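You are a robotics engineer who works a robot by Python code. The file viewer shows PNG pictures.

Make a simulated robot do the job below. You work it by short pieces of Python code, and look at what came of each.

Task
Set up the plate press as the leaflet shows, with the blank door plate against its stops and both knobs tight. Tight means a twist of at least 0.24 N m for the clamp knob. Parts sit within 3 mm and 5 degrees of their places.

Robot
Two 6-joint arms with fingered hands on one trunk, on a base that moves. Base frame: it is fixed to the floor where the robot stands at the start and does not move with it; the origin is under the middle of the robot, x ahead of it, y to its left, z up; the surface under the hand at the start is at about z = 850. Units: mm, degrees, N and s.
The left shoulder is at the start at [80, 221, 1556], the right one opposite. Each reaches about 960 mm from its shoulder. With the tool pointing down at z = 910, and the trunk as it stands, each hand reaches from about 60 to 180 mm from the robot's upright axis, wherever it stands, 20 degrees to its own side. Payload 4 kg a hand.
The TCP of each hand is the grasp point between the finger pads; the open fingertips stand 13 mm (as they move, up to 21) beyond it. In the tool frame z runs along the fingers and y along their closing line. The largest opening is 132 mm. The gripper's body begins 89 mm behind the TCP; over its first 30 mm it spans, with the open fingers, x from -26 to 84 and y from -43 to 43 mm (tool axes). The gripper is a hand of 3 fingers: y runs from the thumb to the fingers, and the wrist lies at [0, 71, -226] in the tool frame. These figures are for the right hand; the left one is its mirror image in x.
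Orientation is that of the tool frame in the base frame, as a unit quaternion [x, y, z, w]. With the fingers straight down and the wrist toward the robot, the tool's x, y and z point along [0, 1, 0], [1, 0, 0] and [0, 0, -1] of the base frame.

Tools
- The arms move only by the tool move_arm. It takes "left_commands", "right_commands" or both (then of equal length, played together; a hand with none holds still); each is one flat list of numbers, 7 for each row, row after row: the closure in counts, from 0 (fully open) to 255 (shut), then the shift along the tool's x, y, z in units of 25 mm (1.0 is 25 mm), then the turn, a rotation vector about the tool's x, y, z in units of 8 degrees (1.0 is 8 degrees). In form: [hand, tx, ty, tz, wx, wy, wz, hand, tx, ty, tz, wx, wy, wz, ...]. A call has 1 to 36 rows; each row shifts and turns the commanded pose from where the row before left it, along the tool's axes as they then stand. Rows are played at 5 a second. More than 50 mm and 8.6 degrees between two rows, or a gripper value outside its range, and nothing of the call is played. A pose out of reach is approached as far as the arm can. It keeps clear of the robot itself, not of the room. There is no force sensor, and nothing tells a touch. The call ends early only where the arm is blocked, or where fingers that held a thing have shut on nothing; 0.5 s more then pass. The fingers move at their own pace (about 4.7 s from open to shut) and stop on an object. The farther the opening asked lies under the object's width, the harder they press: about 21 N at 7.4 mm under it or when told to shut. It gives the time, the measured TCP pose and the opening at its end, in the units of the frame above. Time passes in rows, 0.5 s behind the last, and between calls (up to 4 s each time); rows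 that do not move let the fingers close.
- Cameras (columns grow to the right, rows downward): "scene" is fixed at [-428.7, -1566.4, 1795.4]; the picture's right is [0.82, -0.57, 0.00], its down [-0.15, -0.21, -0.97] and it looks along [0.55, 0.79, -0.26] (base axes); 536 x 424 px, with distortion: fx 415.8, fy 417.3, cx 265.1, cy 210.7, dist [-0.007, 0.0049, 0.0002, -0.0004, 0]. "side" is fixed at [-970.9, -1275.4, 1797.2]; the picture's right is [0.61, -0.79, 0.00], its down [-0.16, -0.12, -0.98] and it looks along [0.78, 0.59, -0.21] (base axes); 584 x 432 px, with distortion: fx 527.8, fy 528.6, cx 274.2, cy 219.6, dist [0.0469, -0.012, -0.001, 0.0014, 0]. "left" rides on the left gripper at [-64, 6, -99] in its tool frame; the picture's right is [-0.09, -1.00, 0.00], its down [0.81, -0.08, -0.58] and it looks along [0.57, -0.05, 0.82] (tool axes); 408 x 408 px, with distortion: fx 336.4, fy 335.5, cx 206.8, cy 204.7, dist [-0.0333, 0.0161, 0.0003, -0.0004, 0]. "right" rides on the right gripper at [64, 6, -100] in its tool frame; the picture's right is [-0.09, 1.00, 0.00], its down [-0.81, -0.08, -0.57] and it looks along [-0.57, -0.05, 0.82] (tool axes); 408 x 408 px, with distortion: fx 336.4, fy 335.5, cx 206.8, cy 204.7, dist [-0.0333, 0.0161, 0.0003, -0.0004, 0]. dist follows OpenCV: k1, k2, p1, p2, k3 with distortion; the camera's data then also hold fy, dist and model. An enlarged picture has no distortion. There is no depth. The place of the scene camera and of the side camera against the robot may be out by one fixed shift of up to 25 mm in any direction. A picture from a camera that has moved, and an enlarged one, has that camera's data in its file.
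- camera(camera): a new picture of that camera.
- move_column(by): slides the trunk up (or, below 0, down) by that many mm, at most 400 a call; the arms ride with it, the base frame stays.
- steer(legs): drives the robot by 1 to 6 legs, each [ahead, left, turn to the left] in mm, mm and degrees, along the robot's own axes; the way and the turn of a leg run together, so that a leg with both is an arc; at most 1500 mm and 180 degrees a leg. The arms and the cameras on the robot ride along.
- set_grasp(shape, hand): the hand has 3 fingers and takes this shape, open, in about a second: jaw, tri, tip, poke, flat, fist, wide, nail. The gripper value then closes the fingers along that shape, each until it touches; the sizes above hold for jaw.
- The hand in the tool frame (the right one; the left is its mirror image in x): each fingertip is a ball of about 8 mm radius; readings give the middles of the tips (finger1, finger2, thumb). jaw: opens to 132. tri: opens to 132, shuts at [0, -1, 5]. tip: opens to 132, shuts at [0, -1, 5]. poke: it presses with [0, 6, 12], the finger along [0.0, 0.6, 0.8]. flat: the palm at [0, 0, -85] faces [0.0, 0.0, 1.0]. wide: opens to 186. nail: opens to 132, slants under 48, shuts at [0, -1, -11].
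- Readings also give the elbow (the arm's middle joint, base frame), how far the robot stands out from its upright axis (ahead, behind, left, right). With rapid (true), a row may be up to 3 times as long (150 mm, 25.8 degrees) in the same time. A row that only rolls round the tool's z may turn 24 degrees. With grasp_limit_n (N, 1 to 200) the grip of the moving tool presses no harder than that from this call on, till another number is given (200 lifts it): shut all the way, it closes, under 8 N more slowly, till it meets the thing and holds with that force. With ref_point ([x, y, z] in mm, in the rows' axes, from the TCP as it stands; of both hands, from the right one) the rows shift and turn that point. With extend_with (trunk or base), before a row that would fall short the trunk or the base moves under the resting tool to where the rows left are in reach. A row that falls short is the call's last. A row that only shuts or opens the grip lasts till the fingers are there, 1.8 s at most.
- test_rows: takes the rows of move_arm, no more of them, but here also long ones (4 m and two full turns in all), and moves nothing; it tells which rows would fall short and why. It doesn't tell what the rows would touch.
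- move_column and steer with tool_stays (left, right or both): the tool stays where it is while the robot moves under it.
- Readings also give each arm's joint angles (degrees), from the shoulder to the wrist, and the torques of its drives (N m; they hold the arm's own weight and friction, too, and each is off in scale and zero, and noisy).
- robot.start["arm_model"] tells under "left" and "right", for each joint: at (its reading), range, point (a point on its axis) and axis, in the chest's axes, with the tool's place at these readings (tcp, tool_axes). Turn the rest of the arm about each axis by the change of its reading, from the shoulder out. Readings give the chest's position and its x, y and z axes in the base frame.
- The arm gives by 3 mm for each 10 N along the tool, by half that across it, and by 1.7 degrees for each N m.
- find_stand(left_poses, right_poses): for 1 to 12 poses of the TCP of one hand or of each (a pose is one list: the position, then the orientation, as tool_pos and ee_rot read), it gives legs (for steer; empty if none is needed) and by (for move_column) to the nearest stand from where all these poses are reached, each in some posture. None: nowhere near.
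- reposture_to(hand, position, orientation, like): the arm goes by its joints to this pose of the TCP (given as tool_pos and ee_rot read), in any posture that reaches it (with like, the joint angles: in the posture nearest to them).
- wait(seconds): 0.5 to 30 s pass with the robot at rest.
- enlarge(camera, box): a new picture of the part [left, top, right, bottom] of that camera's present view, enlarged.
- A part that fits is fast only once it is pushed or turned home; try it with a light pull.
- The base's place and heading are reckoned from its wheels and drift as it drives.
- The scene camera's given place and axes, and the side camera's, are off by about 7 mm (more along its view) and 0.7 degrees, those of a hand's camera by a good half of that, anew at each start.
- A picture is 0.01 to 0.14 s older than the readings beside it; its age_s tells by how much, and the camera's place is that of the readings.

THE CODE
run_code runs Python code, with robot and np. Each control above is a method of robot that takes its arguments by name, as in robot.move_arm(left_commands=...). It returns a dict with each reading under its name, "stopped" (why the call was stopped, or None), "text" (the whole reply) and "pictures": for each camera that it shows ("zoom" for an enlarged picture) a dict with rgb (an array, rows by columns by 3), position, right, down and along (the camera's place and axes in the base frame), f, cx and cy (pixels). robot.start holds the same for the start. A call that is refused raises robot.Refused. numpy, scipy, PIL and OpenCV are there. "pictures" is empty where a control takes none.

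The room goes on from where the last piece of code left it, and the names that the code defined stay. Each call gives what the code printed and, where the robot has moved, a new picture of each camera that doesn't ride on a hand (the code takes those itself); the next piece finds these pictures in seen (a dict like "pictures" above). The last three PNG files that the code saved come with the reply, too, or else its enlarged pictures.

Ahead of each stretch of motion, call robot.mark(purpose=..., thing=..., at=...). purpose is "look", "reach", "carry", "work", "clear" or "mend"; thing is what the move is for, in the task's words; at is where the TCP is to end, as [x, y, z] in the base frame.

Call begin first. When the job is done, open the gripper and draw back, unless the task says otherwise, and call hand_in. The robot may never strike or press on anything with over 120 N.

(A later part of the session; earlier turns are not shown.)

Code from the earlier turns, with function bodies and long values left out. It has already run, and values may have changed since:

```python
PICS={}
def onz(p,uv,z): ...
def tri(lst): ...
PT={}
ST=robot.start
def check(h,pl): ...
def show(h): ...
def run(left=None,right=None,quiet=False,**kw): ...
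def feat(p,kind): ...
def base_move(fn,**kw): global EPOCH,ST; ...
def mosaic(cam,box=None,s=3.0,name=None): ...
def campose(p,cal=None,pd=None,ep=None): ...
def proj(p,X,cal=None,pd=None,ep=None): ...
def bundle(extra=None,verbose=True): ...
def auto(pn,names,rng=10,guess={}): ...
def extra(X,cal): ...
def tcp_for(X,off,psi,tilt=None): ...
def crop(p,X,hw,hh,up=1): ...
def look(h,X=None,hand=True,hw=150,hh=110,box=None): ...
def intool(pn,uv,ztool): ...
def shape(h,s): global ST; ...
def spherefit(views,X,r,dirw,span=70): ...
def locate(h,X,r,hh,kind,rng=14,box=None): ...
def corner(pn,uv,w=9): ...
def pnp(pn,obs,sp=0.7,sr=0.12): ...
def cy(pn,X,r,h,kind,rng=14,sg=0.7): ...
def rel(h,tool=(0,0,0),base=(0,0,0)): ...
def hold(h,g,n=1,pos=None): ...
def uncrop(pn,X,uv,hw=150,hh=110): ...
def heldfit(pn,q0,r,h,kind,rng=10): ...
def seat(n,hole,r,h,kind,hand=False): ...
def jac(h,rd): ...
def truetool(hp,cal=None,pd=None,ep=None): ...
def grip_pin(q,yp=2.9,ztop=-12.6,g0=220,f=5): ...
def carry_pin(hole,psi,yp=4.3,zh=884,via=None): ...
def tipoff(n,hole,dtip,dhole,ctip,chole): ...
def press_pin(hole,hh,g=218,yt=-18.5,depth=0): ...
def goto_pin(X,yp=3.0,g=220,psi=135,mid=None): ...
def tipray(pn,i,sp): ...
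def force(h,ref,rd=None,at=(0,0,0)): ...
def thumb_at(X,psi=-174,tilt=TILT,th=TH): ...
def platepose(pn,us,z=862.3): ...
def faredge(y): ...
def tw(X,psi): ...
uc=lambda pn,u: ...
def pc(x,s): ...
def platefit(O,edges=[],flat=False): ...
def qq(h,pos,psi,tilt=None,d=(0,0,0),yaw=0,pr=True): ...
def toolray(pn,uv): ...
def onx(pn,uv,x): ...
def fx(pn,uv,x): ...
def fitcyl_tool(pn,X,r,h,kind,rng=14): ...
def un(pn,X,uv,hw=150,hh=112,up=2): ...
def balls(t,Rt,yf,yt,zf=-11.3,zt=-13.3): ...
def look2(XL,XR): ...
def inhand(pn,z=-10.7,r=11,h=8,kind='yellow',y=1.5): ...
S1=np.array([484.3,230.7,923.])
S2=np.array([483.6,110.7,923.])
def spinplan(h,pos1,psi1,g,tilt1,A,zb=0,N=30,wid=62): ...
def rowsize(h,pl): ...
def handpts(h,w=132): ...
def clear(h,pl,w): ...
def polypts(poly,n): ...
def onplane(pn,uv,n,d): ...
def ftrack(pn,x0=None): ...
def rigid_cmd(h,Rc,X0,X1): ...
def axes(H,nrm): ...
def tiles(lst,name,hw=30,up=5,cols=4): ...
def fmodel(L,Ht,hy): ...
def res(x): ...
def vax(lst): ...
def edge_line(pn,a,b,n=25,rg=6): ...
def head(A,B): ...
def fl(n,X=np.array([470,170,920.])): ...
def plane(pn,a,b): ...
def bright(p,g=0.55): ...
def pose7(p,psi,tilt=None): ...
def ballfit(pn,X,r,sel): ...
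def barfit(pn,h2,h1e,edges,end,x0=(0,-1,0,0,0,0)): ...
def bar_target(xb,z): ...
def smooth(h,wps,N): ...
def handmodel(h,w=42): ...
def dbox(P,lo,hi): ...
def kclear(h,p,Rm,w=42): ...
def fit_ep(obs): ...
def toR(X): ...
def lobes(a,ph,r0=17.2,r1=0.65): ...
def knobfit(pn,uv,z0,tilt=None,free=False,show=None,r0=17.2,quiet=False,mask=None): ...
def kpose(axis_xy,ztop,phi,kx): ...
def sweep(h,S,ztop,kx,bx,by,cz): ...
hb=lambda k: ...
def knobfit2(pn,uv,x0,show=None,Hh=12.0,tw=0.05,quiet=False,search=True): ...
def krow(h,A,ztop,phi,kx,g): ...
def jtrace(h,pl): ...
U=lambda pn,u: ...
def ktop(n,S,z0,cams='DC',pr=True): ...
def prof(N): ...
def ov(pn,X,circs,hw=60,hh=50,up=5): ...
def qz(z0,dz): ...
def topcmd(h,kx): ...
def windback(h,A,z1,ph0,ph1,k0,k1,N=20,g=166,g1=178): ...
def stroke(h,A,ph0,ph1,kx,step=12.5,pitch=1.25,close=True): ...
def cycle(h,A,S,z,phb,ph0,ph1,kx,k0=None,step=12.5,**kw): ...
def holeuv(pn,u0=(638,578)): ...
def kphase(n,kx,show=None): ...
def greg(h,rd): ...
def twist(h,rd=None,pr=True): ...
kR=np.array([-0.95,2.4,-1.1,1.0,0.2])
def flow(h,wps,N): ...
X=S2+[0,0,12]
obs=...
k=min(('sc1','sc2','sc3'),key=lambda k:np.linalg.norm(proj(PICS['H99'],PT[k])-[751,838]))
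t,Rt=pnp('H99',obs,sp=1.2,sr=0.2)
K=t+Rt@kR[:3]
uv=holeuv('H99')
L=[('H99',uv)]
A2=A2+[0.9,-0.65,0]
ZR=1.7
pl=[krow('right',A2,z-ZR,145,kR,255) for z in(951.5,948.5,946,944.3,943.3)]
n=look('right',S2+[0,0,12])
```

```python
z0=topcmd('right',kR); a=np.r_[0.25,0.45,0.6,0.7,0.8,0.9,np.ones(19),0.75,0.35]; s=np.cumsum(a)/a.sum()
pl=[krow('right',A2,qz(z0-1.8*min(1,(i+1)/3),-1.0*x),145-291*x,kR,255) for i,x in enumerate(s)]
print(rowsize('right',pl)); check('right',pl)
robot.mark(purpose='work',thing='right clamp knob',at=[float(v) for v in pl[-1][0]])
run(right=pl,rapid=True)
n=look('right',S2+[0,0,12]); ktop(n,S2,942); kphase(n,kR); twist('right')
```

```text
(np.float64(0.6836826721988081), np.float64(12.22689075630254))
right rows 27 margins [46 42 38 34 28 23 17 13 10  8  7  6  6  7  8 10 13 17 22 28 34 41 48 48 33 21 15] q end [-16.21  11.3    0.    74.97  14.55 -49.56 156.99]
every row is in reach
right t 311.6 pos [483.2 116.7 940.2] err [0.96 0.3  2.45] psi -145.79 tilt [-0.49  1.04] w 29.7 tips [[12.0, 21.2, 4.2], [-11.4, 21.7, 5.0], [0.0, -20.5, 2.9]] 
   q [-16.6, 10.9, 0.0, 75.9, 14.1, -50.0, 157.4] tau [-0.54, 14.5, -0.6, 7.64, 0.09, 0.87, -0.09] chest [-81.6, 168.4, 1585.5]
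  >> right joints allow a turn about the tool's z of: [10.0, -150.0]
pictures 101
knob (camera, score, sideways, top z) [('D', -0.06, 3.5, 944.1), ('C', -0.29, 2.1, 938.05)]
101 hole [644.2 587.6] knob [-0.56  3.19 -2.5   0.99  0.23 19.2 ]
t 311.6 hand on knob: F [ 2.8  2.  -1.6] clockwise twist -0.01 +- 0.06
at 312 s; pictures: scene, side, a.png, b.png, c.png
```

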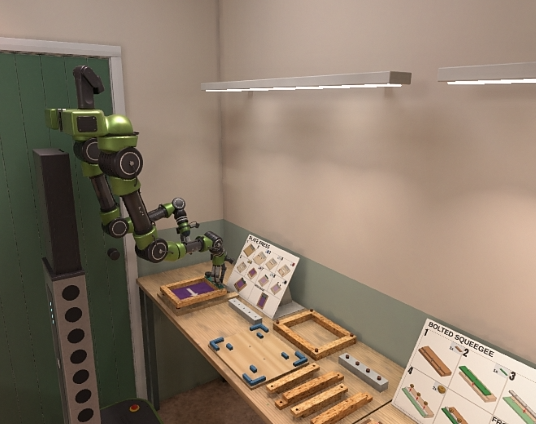

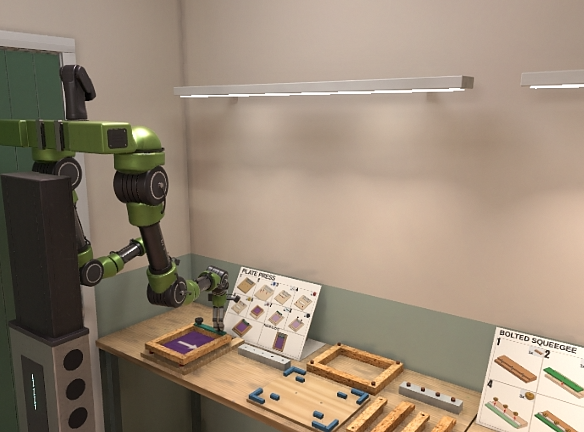

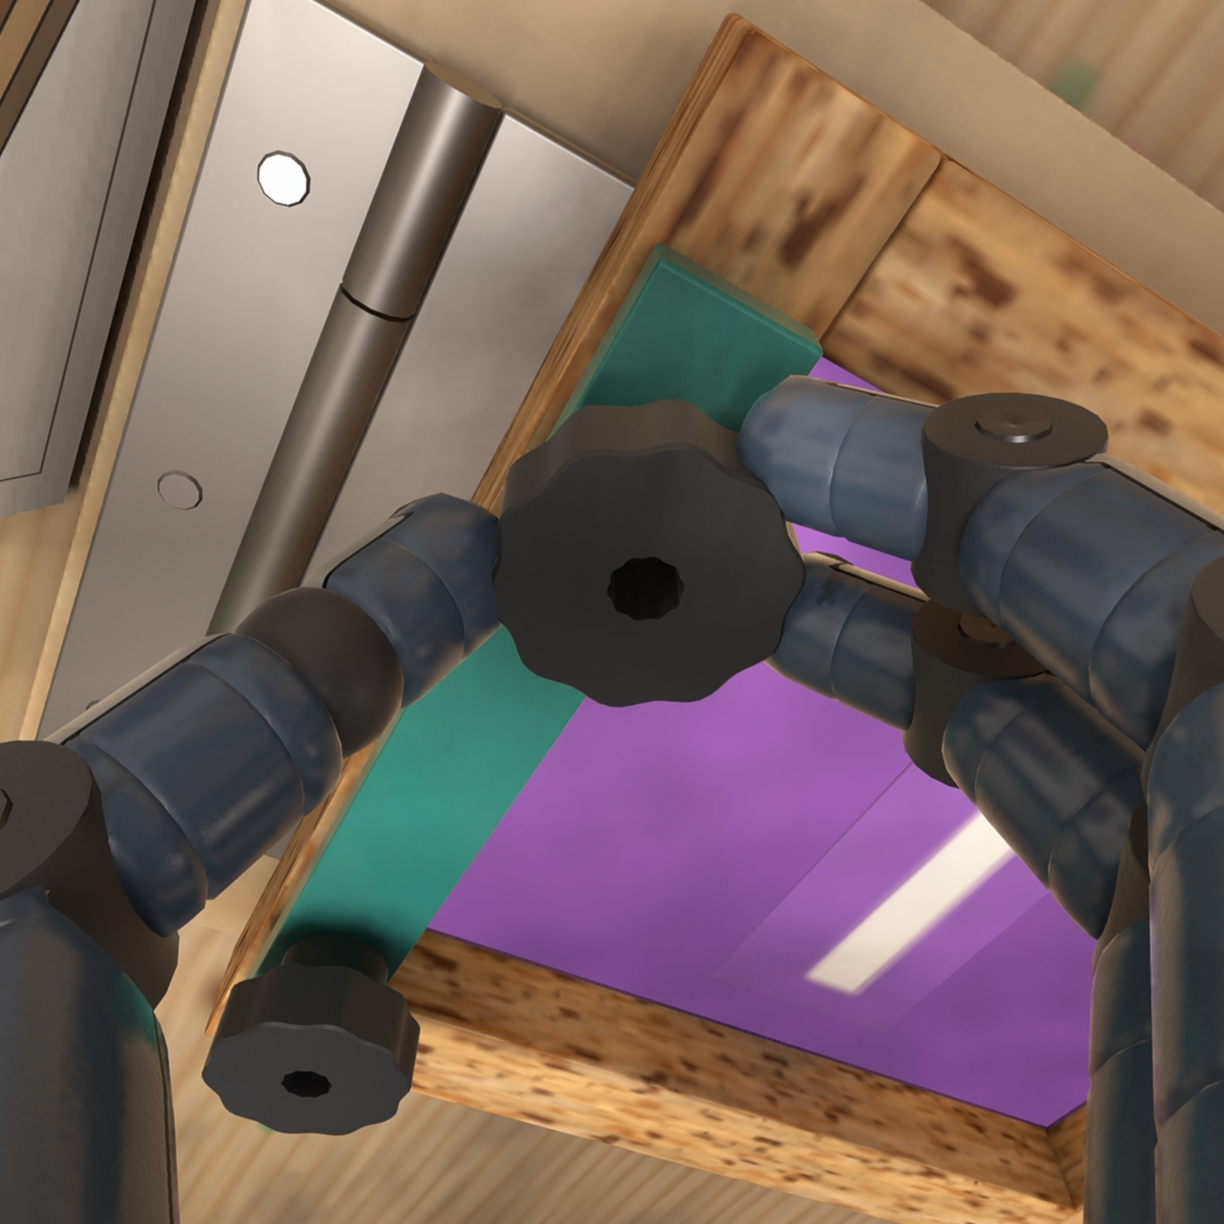

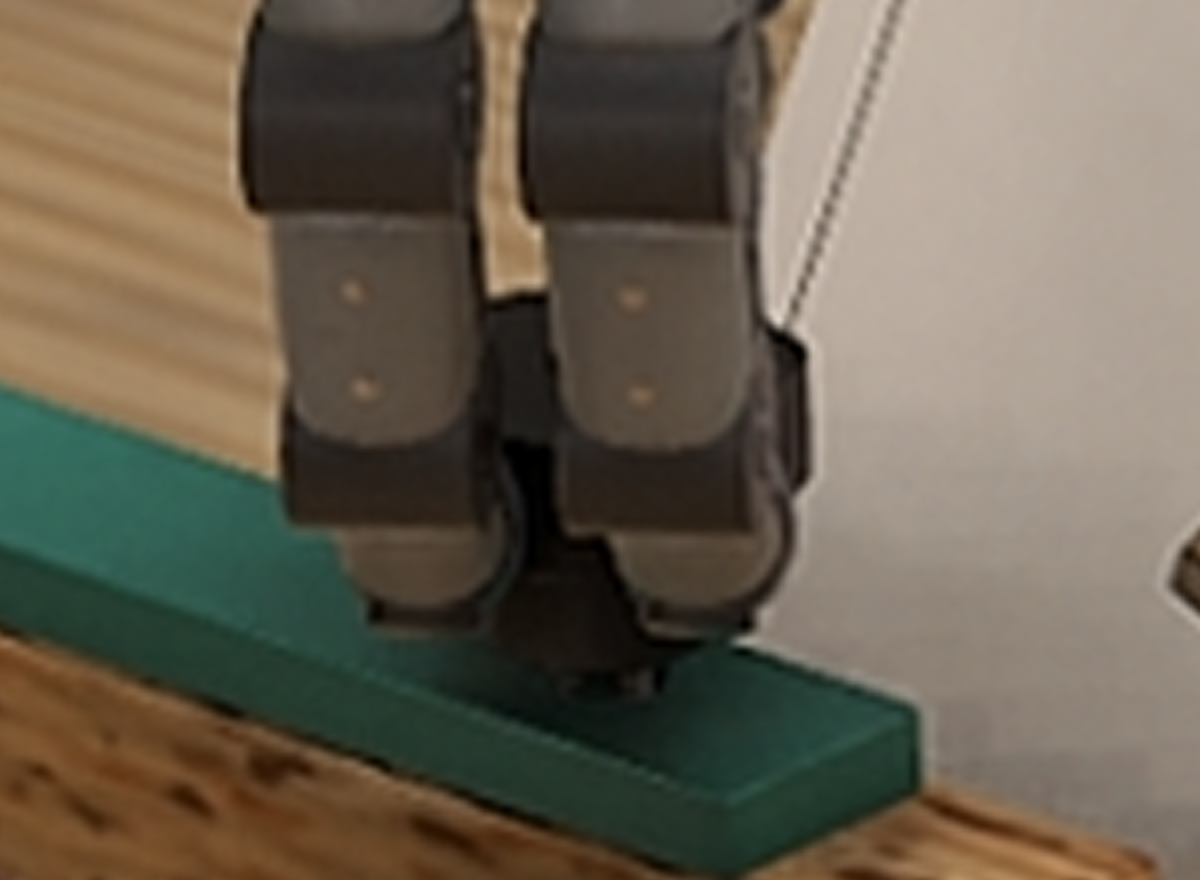

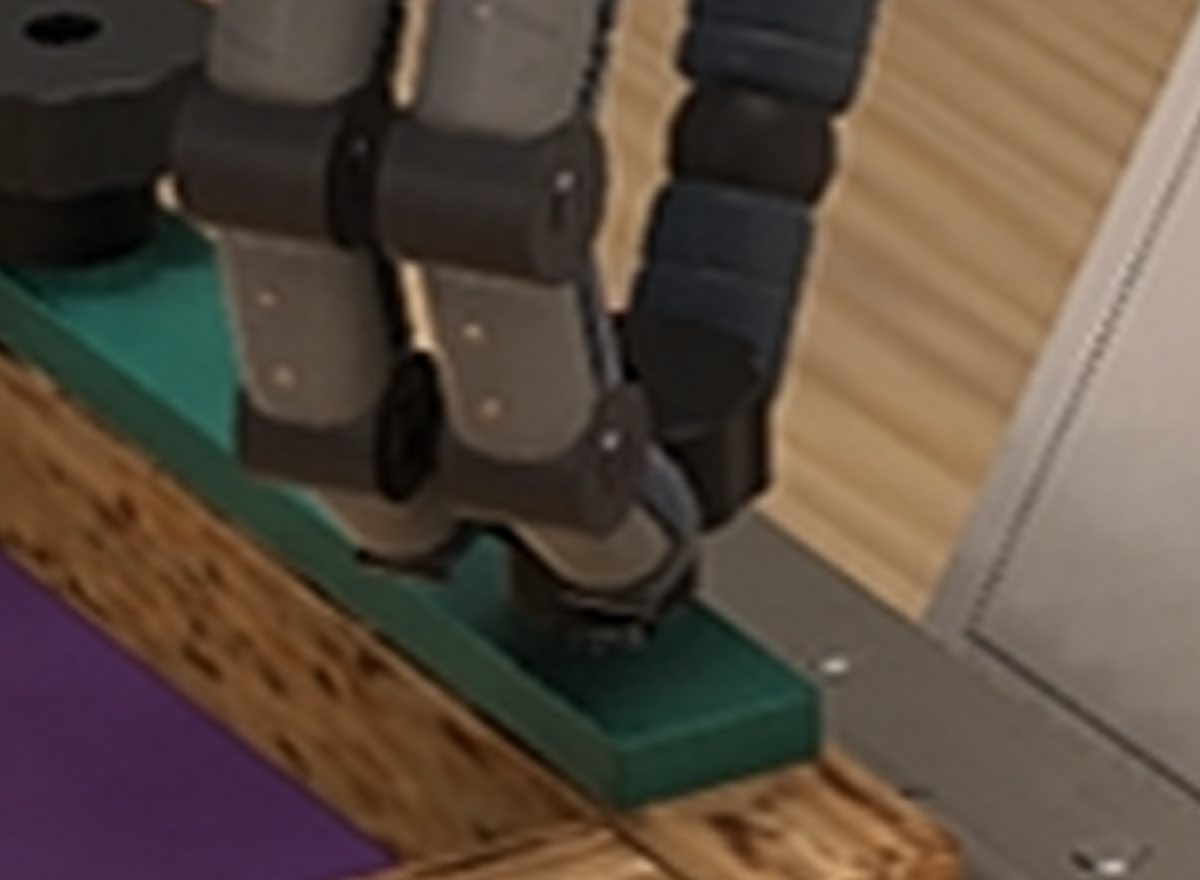

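```python
kV=np.array([-0.15,1.7,-1.5,3,0]); kR2=kR+[0.8,-0.84,0,0,0]; A2=A2+[0.23,-0.84,0]
pl=windback('right',A2,942.3-ZR,-146,178,kR2,kV,g=162,g1=176)
print(rowsize('right',pl)); check('right',pl)
robot.mark(purpose='work',thing='right clamp knob',at=[float(v) for v in pl[-1][0]])
run(right=pl,rapid=True)
n=look('right',S2+[0,0,12]); ktop(n,S2,942); kphase(n,kV); twist('right')
```

```text
(np.float64(1.1148835687827579), np.float64(17.808784028612244))
right rows 21 margins [15 24 41 48 38 29 21 14  9  7  6  6  8 12 18 26 35 45 46 30 22] q end [ -21.02   12.9     0.     73.16  -17.45  -52.8  -150.06]
every row is in reach
right t 317.4 pos [483.  114.4 939.8] err [ 1.42 -0.41  0.7 ] psi 178.22 tilt [0.21 2.91] w 38.8 tips [[11.5, 27.6, 4.1], [-12.6, 26.6, 5.0], [-0.3, -27.7, 4.8]] 
   q [-21.2, 12.1, 0.0, 74.8, -17.3, -53.2, -150.3] tau [-0.41, 14.91, -0.65, 7.34, -0.32, 0.21, -0.09] chest [-81.9, 168.5, 1585.7]
  >> right joints allow a turn about the tool's z of: [130.0, -10.0]
pictures 102
knob (camera, score, sideways, top z) [('D', 0.61, -0.0, 942.2), ('C', 0.58, -0.4, 942.4)]
102 hole [646.  587.2] knob [ 0.03  3.37 -2.92  3.    0.1  18.75]
t 317.4 hand on knob: F [0.1 0.4 0.4] clockwise twist -0.01 +- 0.06
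at 317 s; pictures: scene, side, a.png, b.png, c.png
```

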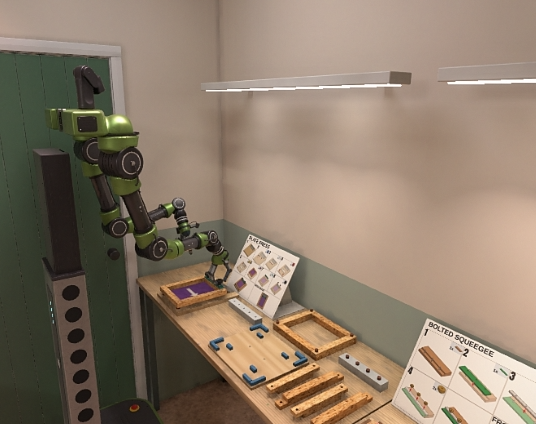

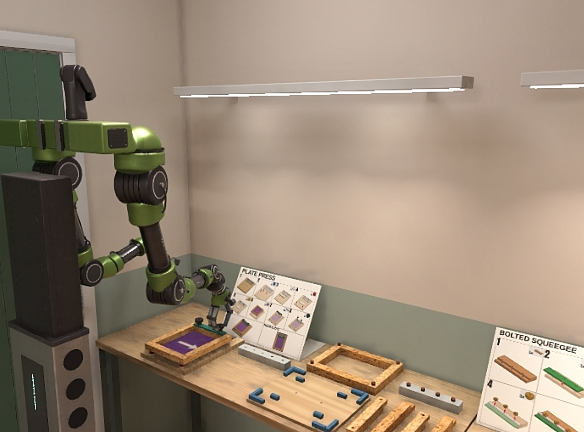

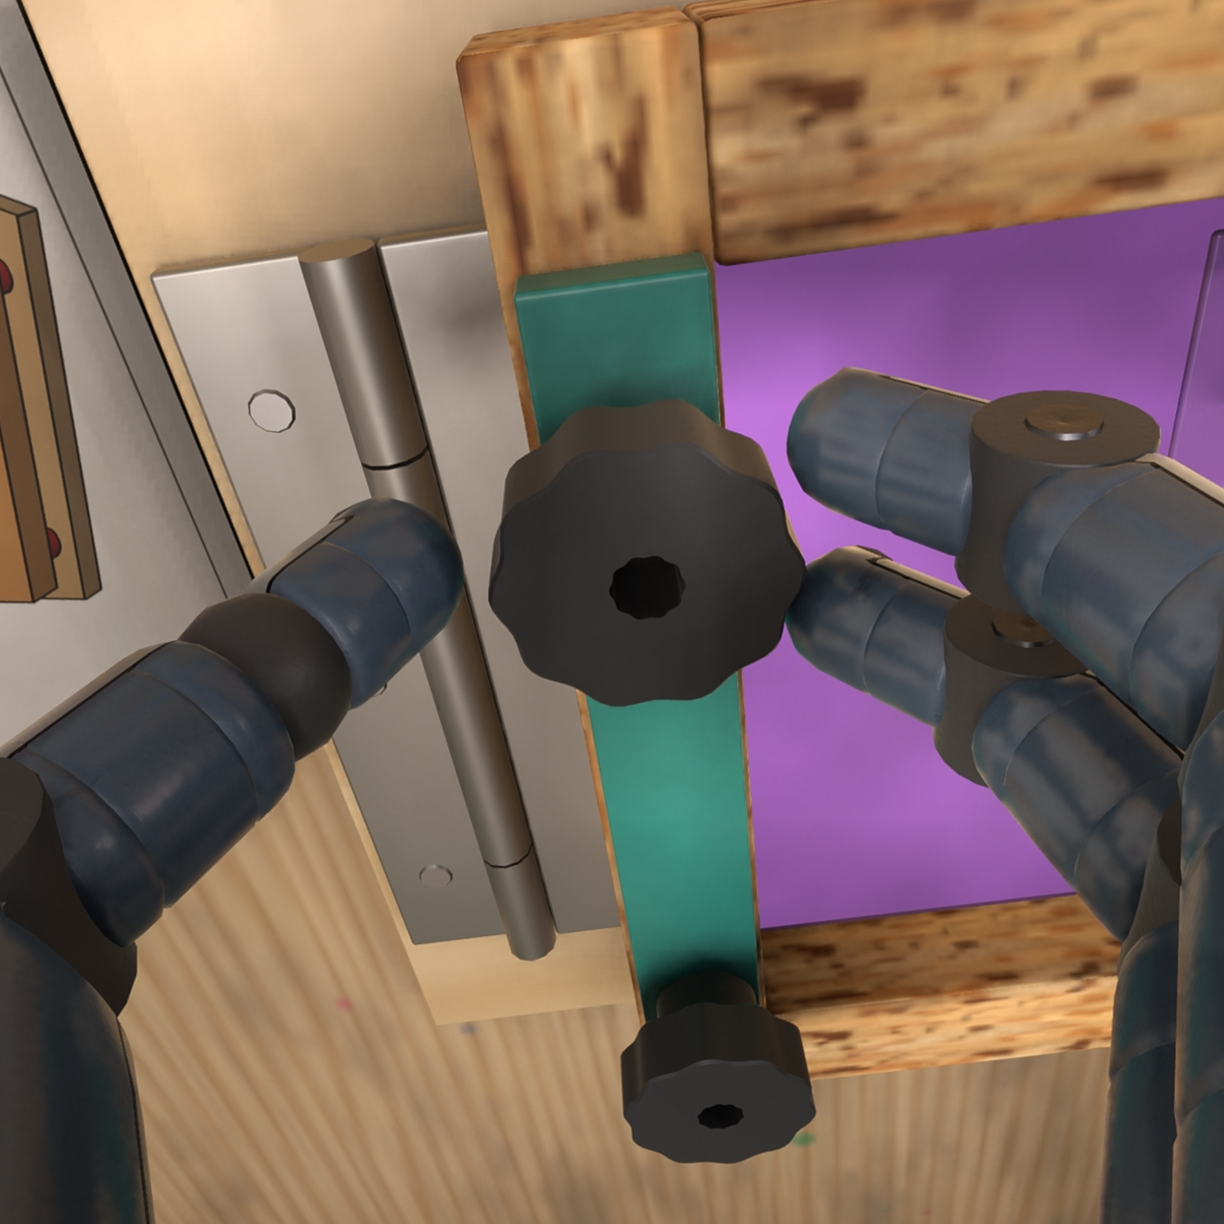

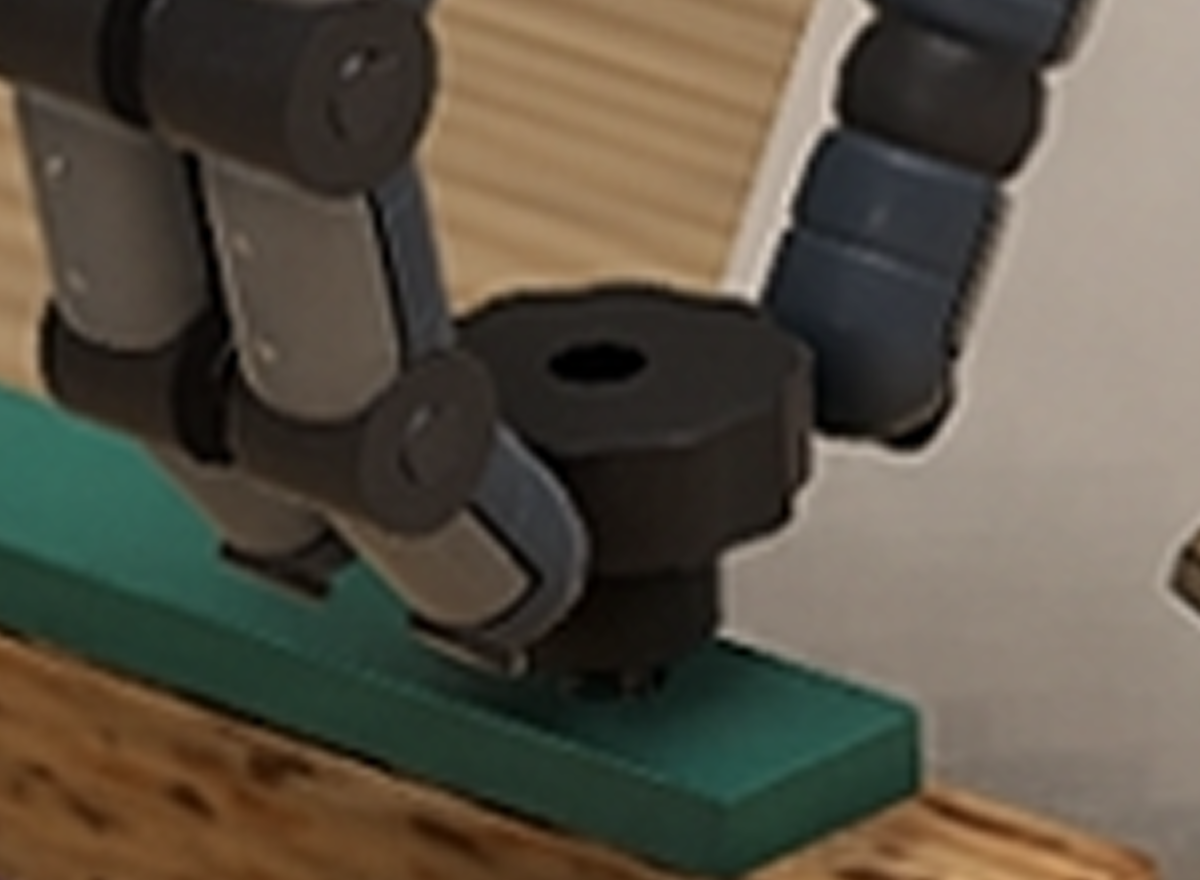

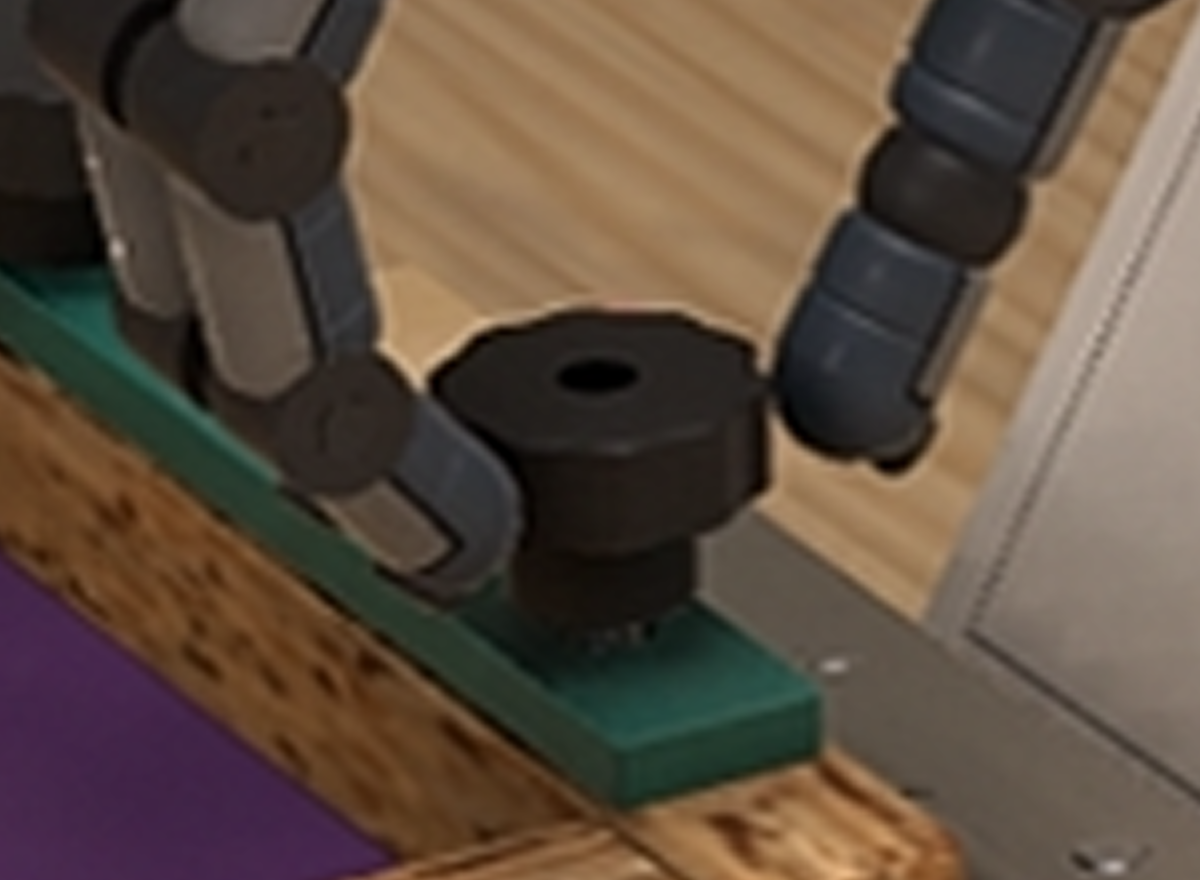

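```python
A2=A2+[-0.5,0,0]; ZR=1.1; z=942.3
for i in range(3):
    pl=stroke('right',A2,178,-146,kV)
    robot.mark(purpose='work',thing='right clamp knob',at=[float(v) for v in pl[-1][0]])
    run(right=pl,rapid=True,quiet=True); T=twist('right')
    if ST['stopped'] or T>0.22: look('right',S2+[0,0,12]); break
    run(right=windback('right',A2,z-1.125-ZR,-146,178,kV,kV,g=164,g1=176),rapid=True)
    n=look('right',S2+[0,0,12]); o=ktop(n,S2,z-1); kphase(n,kV); z2=np.mean([x[3] for x in o])
    ok=abs(z-z2-1.125)<0.25 and max(abs(x[2]) for x in o)<0.9 and not ST['stopped']; z=z2
    if not ok: print('check'); break
print(z)
```

```text
>> right joints allow a turn about the tool's z of: [10.0, -130.0]
t 324.4 hand on knob: F [ 1.3 -0.5  1.5] clockwise twist -0.01 +- 0.06
right t 330.1 pos [483.8 114.2 938.3] err [ 2.72 -0.61 -0.2 ] psi 178.22 tilt [-0.03  3.  ] w 40.0 tips [[11.5, 28.6, 4.7], [-12.6, 28.5, 5.1], [0.7, -29.6, 4.0]] 
   q [-21.3, 12.3, 0.0, 74.3, -17.7, -53.3, -150.2] tau [0.22, 14.41, -0.47, 7.57, -0.24, 0.22, -0.13] chest [-81.8, 168.5, 1585.7]
  >> right joints allow a turn about the tool's z of: [130.0, -10.0]
pictures 103
knob (camera, score, sideways, top z) [('D', 0.6, -0.0, 941.05), ('C', 0.56, -0.3, 941.25)]
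103 hole [645.4 585.4] knob [ 0.41  3.35 -3.22  3.01  0.1  17.75]
  >> right joints allow a turn about the tool's z of: [10.0, -130.0]
t 337.3 hand on knob: F [-1.6 -1.8  1.4] clockwise twist -0.11 +- 0.06
right t 343.0 pos [483.  114.  939.1] err [ 1.92 -0.81  1.8 ] psi 178.30 tilt [-0.2  3. ] w 39.9 tips [[12.6, 27.2, 4.7], [-12.4, 28.1, 6.2], [0.1, -29.4, 3.8]] 
   q [-21.3, 12.3, 0.0, 74.4, -17.5, -53.2, -150.3] tau [0.35, 13.97, -0.54, 7.62, -0.23, 0.29, -0.11] chest [-80.5, 168.7, 1584.5]
  >> right joints allow a turn about the tool's z of: [130.0, -10.0]
pictures 104
knob (camera, score, sideways, top z) [('D', 0.61, -0.0, 939.95), ('C', 0.58, -0.3, 940.1)]
104 hole [644.8 582. ] knob [ 0.33  3.3  -2.31  3.01  0.1  16.78]
  >> right joints allow a turn about the tool's z of: [10.0, -130.0]
t 350.0 hand on knob: F [ 1.7 -0.7  1. ] clockwise twist 0.04 +- 0.06
right t 355.6 pos [483.3 114.8 937.4] err [ 2.22 -0.01  1.3 ] psi 178.06 tilt [-0.19  3.  ] w 39.9 tips [[11.7, 28.1, 5.0], [-12.5, 28.6, 4.4], [0.5, -30.3, 5.0]] 
   q [-21.3, 12.3, 0.0, 74.2, -17.8, -53.1, -150.0] tau [-0.14, 14.9, -0.59, 7.04, -0.24, 0.13, -0.12] chest [-80.6, 167.4, 1585.3]
  >> right joints allow a turn about the tool's z of: [120.0, -10.0]
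pictures 105
knob (camera, score, sideways, top z) [('D', 0.6, -0.2, 938.82), ('C', 0.58, -0.3, 939.08)]
105 hole [644.9 584.2] knob [ 0.12  3.27 -2.4   3.    0.1  15.93]
938.95
at 356 s; pictures: scene, side, a.png, b.png, c.png
```

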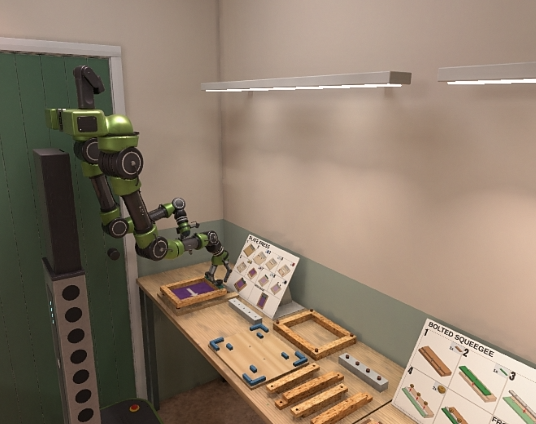

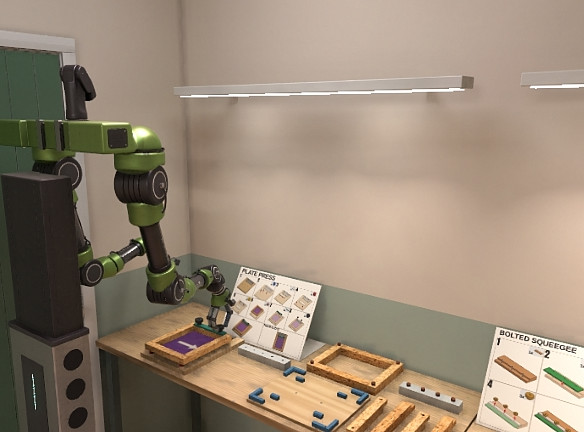

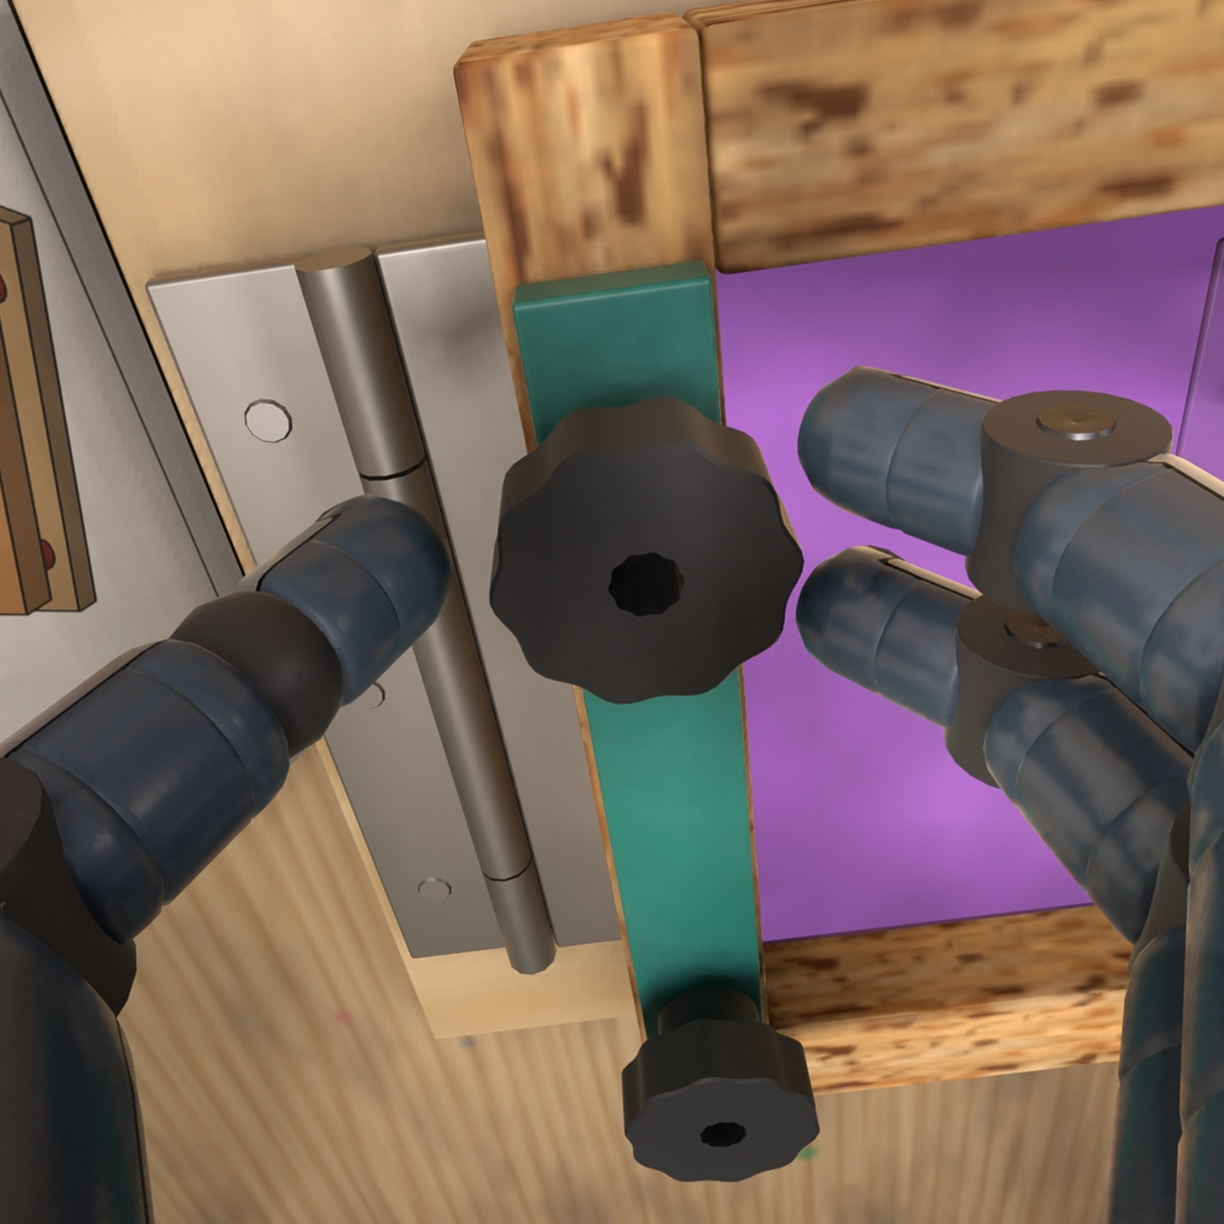

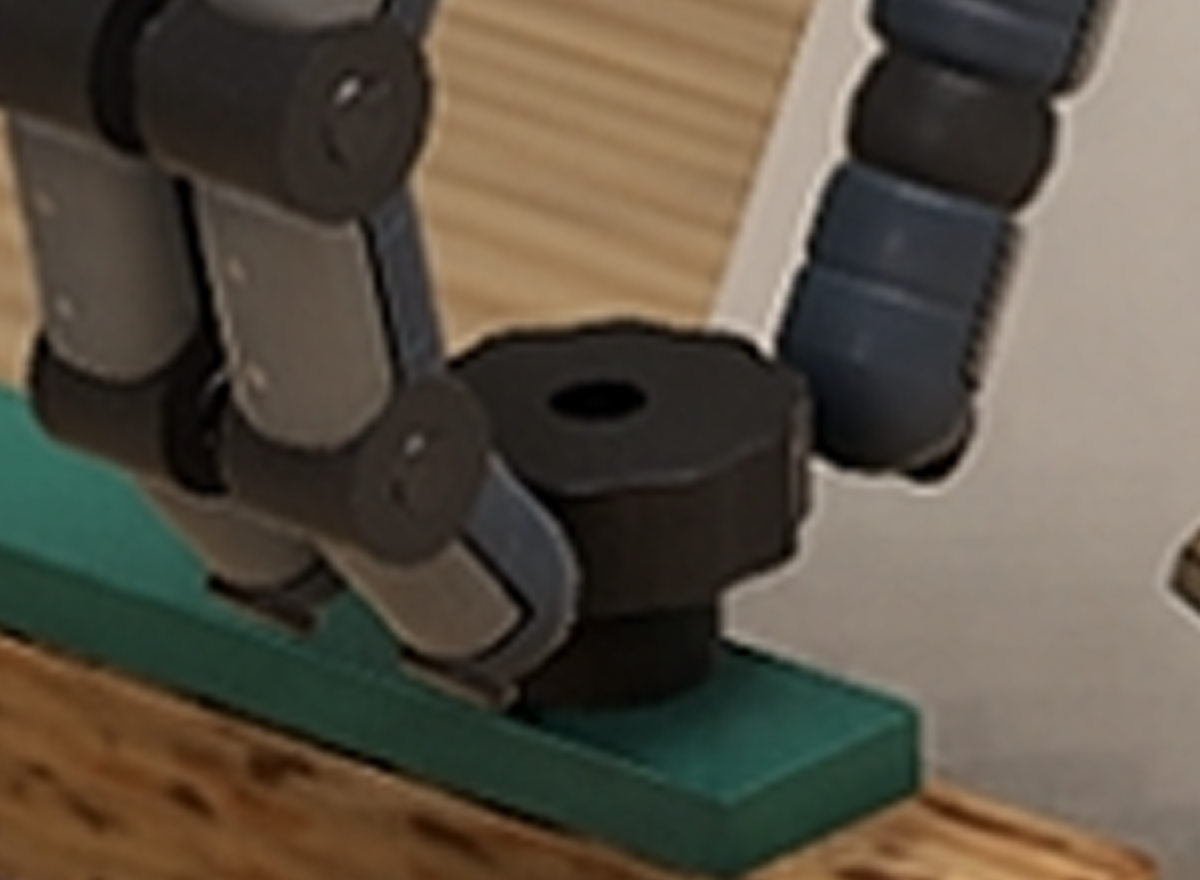

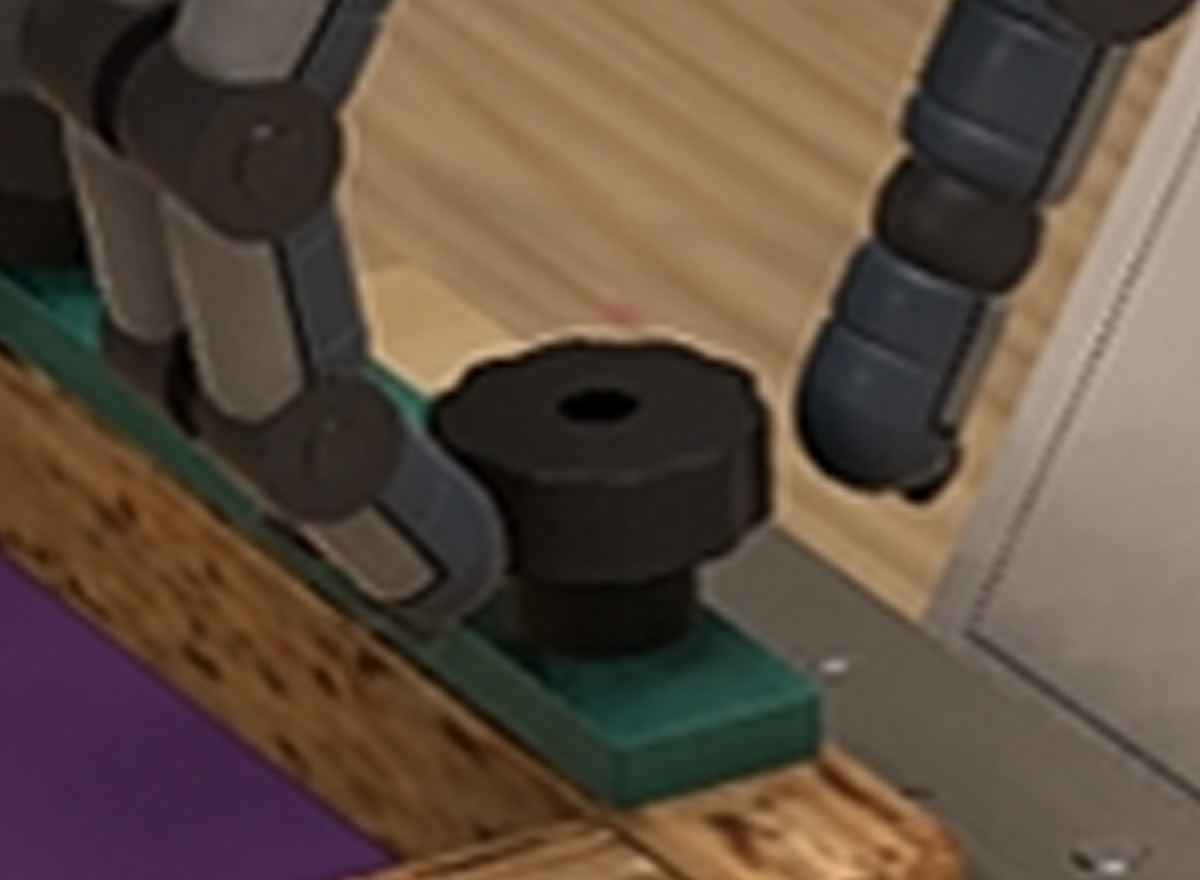

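```python
pl=stroke('right',A2,178,-68,kV,step=11.5)
robot.mark(purpose='work',thing='right clamp knob',at=[float(v) for v in pl[-1][0]])
run(right=pl,rapid=True,grasp_limit_n=200); twist('right')
n=look('right',S2+[0,0,12]); ktop(n,S2,938); kphase(n,kV)
```

```text
right t 362.0 pos [480.  117.1 934.9] err [ 1.    0.52 -0.3 ] psi -67.38 tilt [-2.77 -0.79] w 29.3 tips [[11.7, 20.2, 4.2], [-11.9, 20.2, 4.6], [0.7, -21.1, 3.0]] 
   q [-12.4, 23.5, 0.0, 57.7, 36.4, -88.9, 77.1] tau [1.49, 17.14, -0.54, 7.06, 0.06, -0.24, 0.21] chest [-79.1, 168.3, 1583.8]
  >> right joints allow a turn about the tool's z of: [80.0, -260.0]
t 362.0 hand on knob: F [ 0.1 -2.8  6.6] clockwise twist 0.24 +- 0.05
pictures 106
knob (camera, score, sideways, top z) [('D', 0.53, -0.3, 937.95), ('C', 0.52, -0.5, 938.2)]
106 hole [641.9 586.6] knob [-1.2   2.68 -1.1   3.04  0.05 14.42]
at 362 s; pictures: scene, side, a.png, b.png, c.png
```

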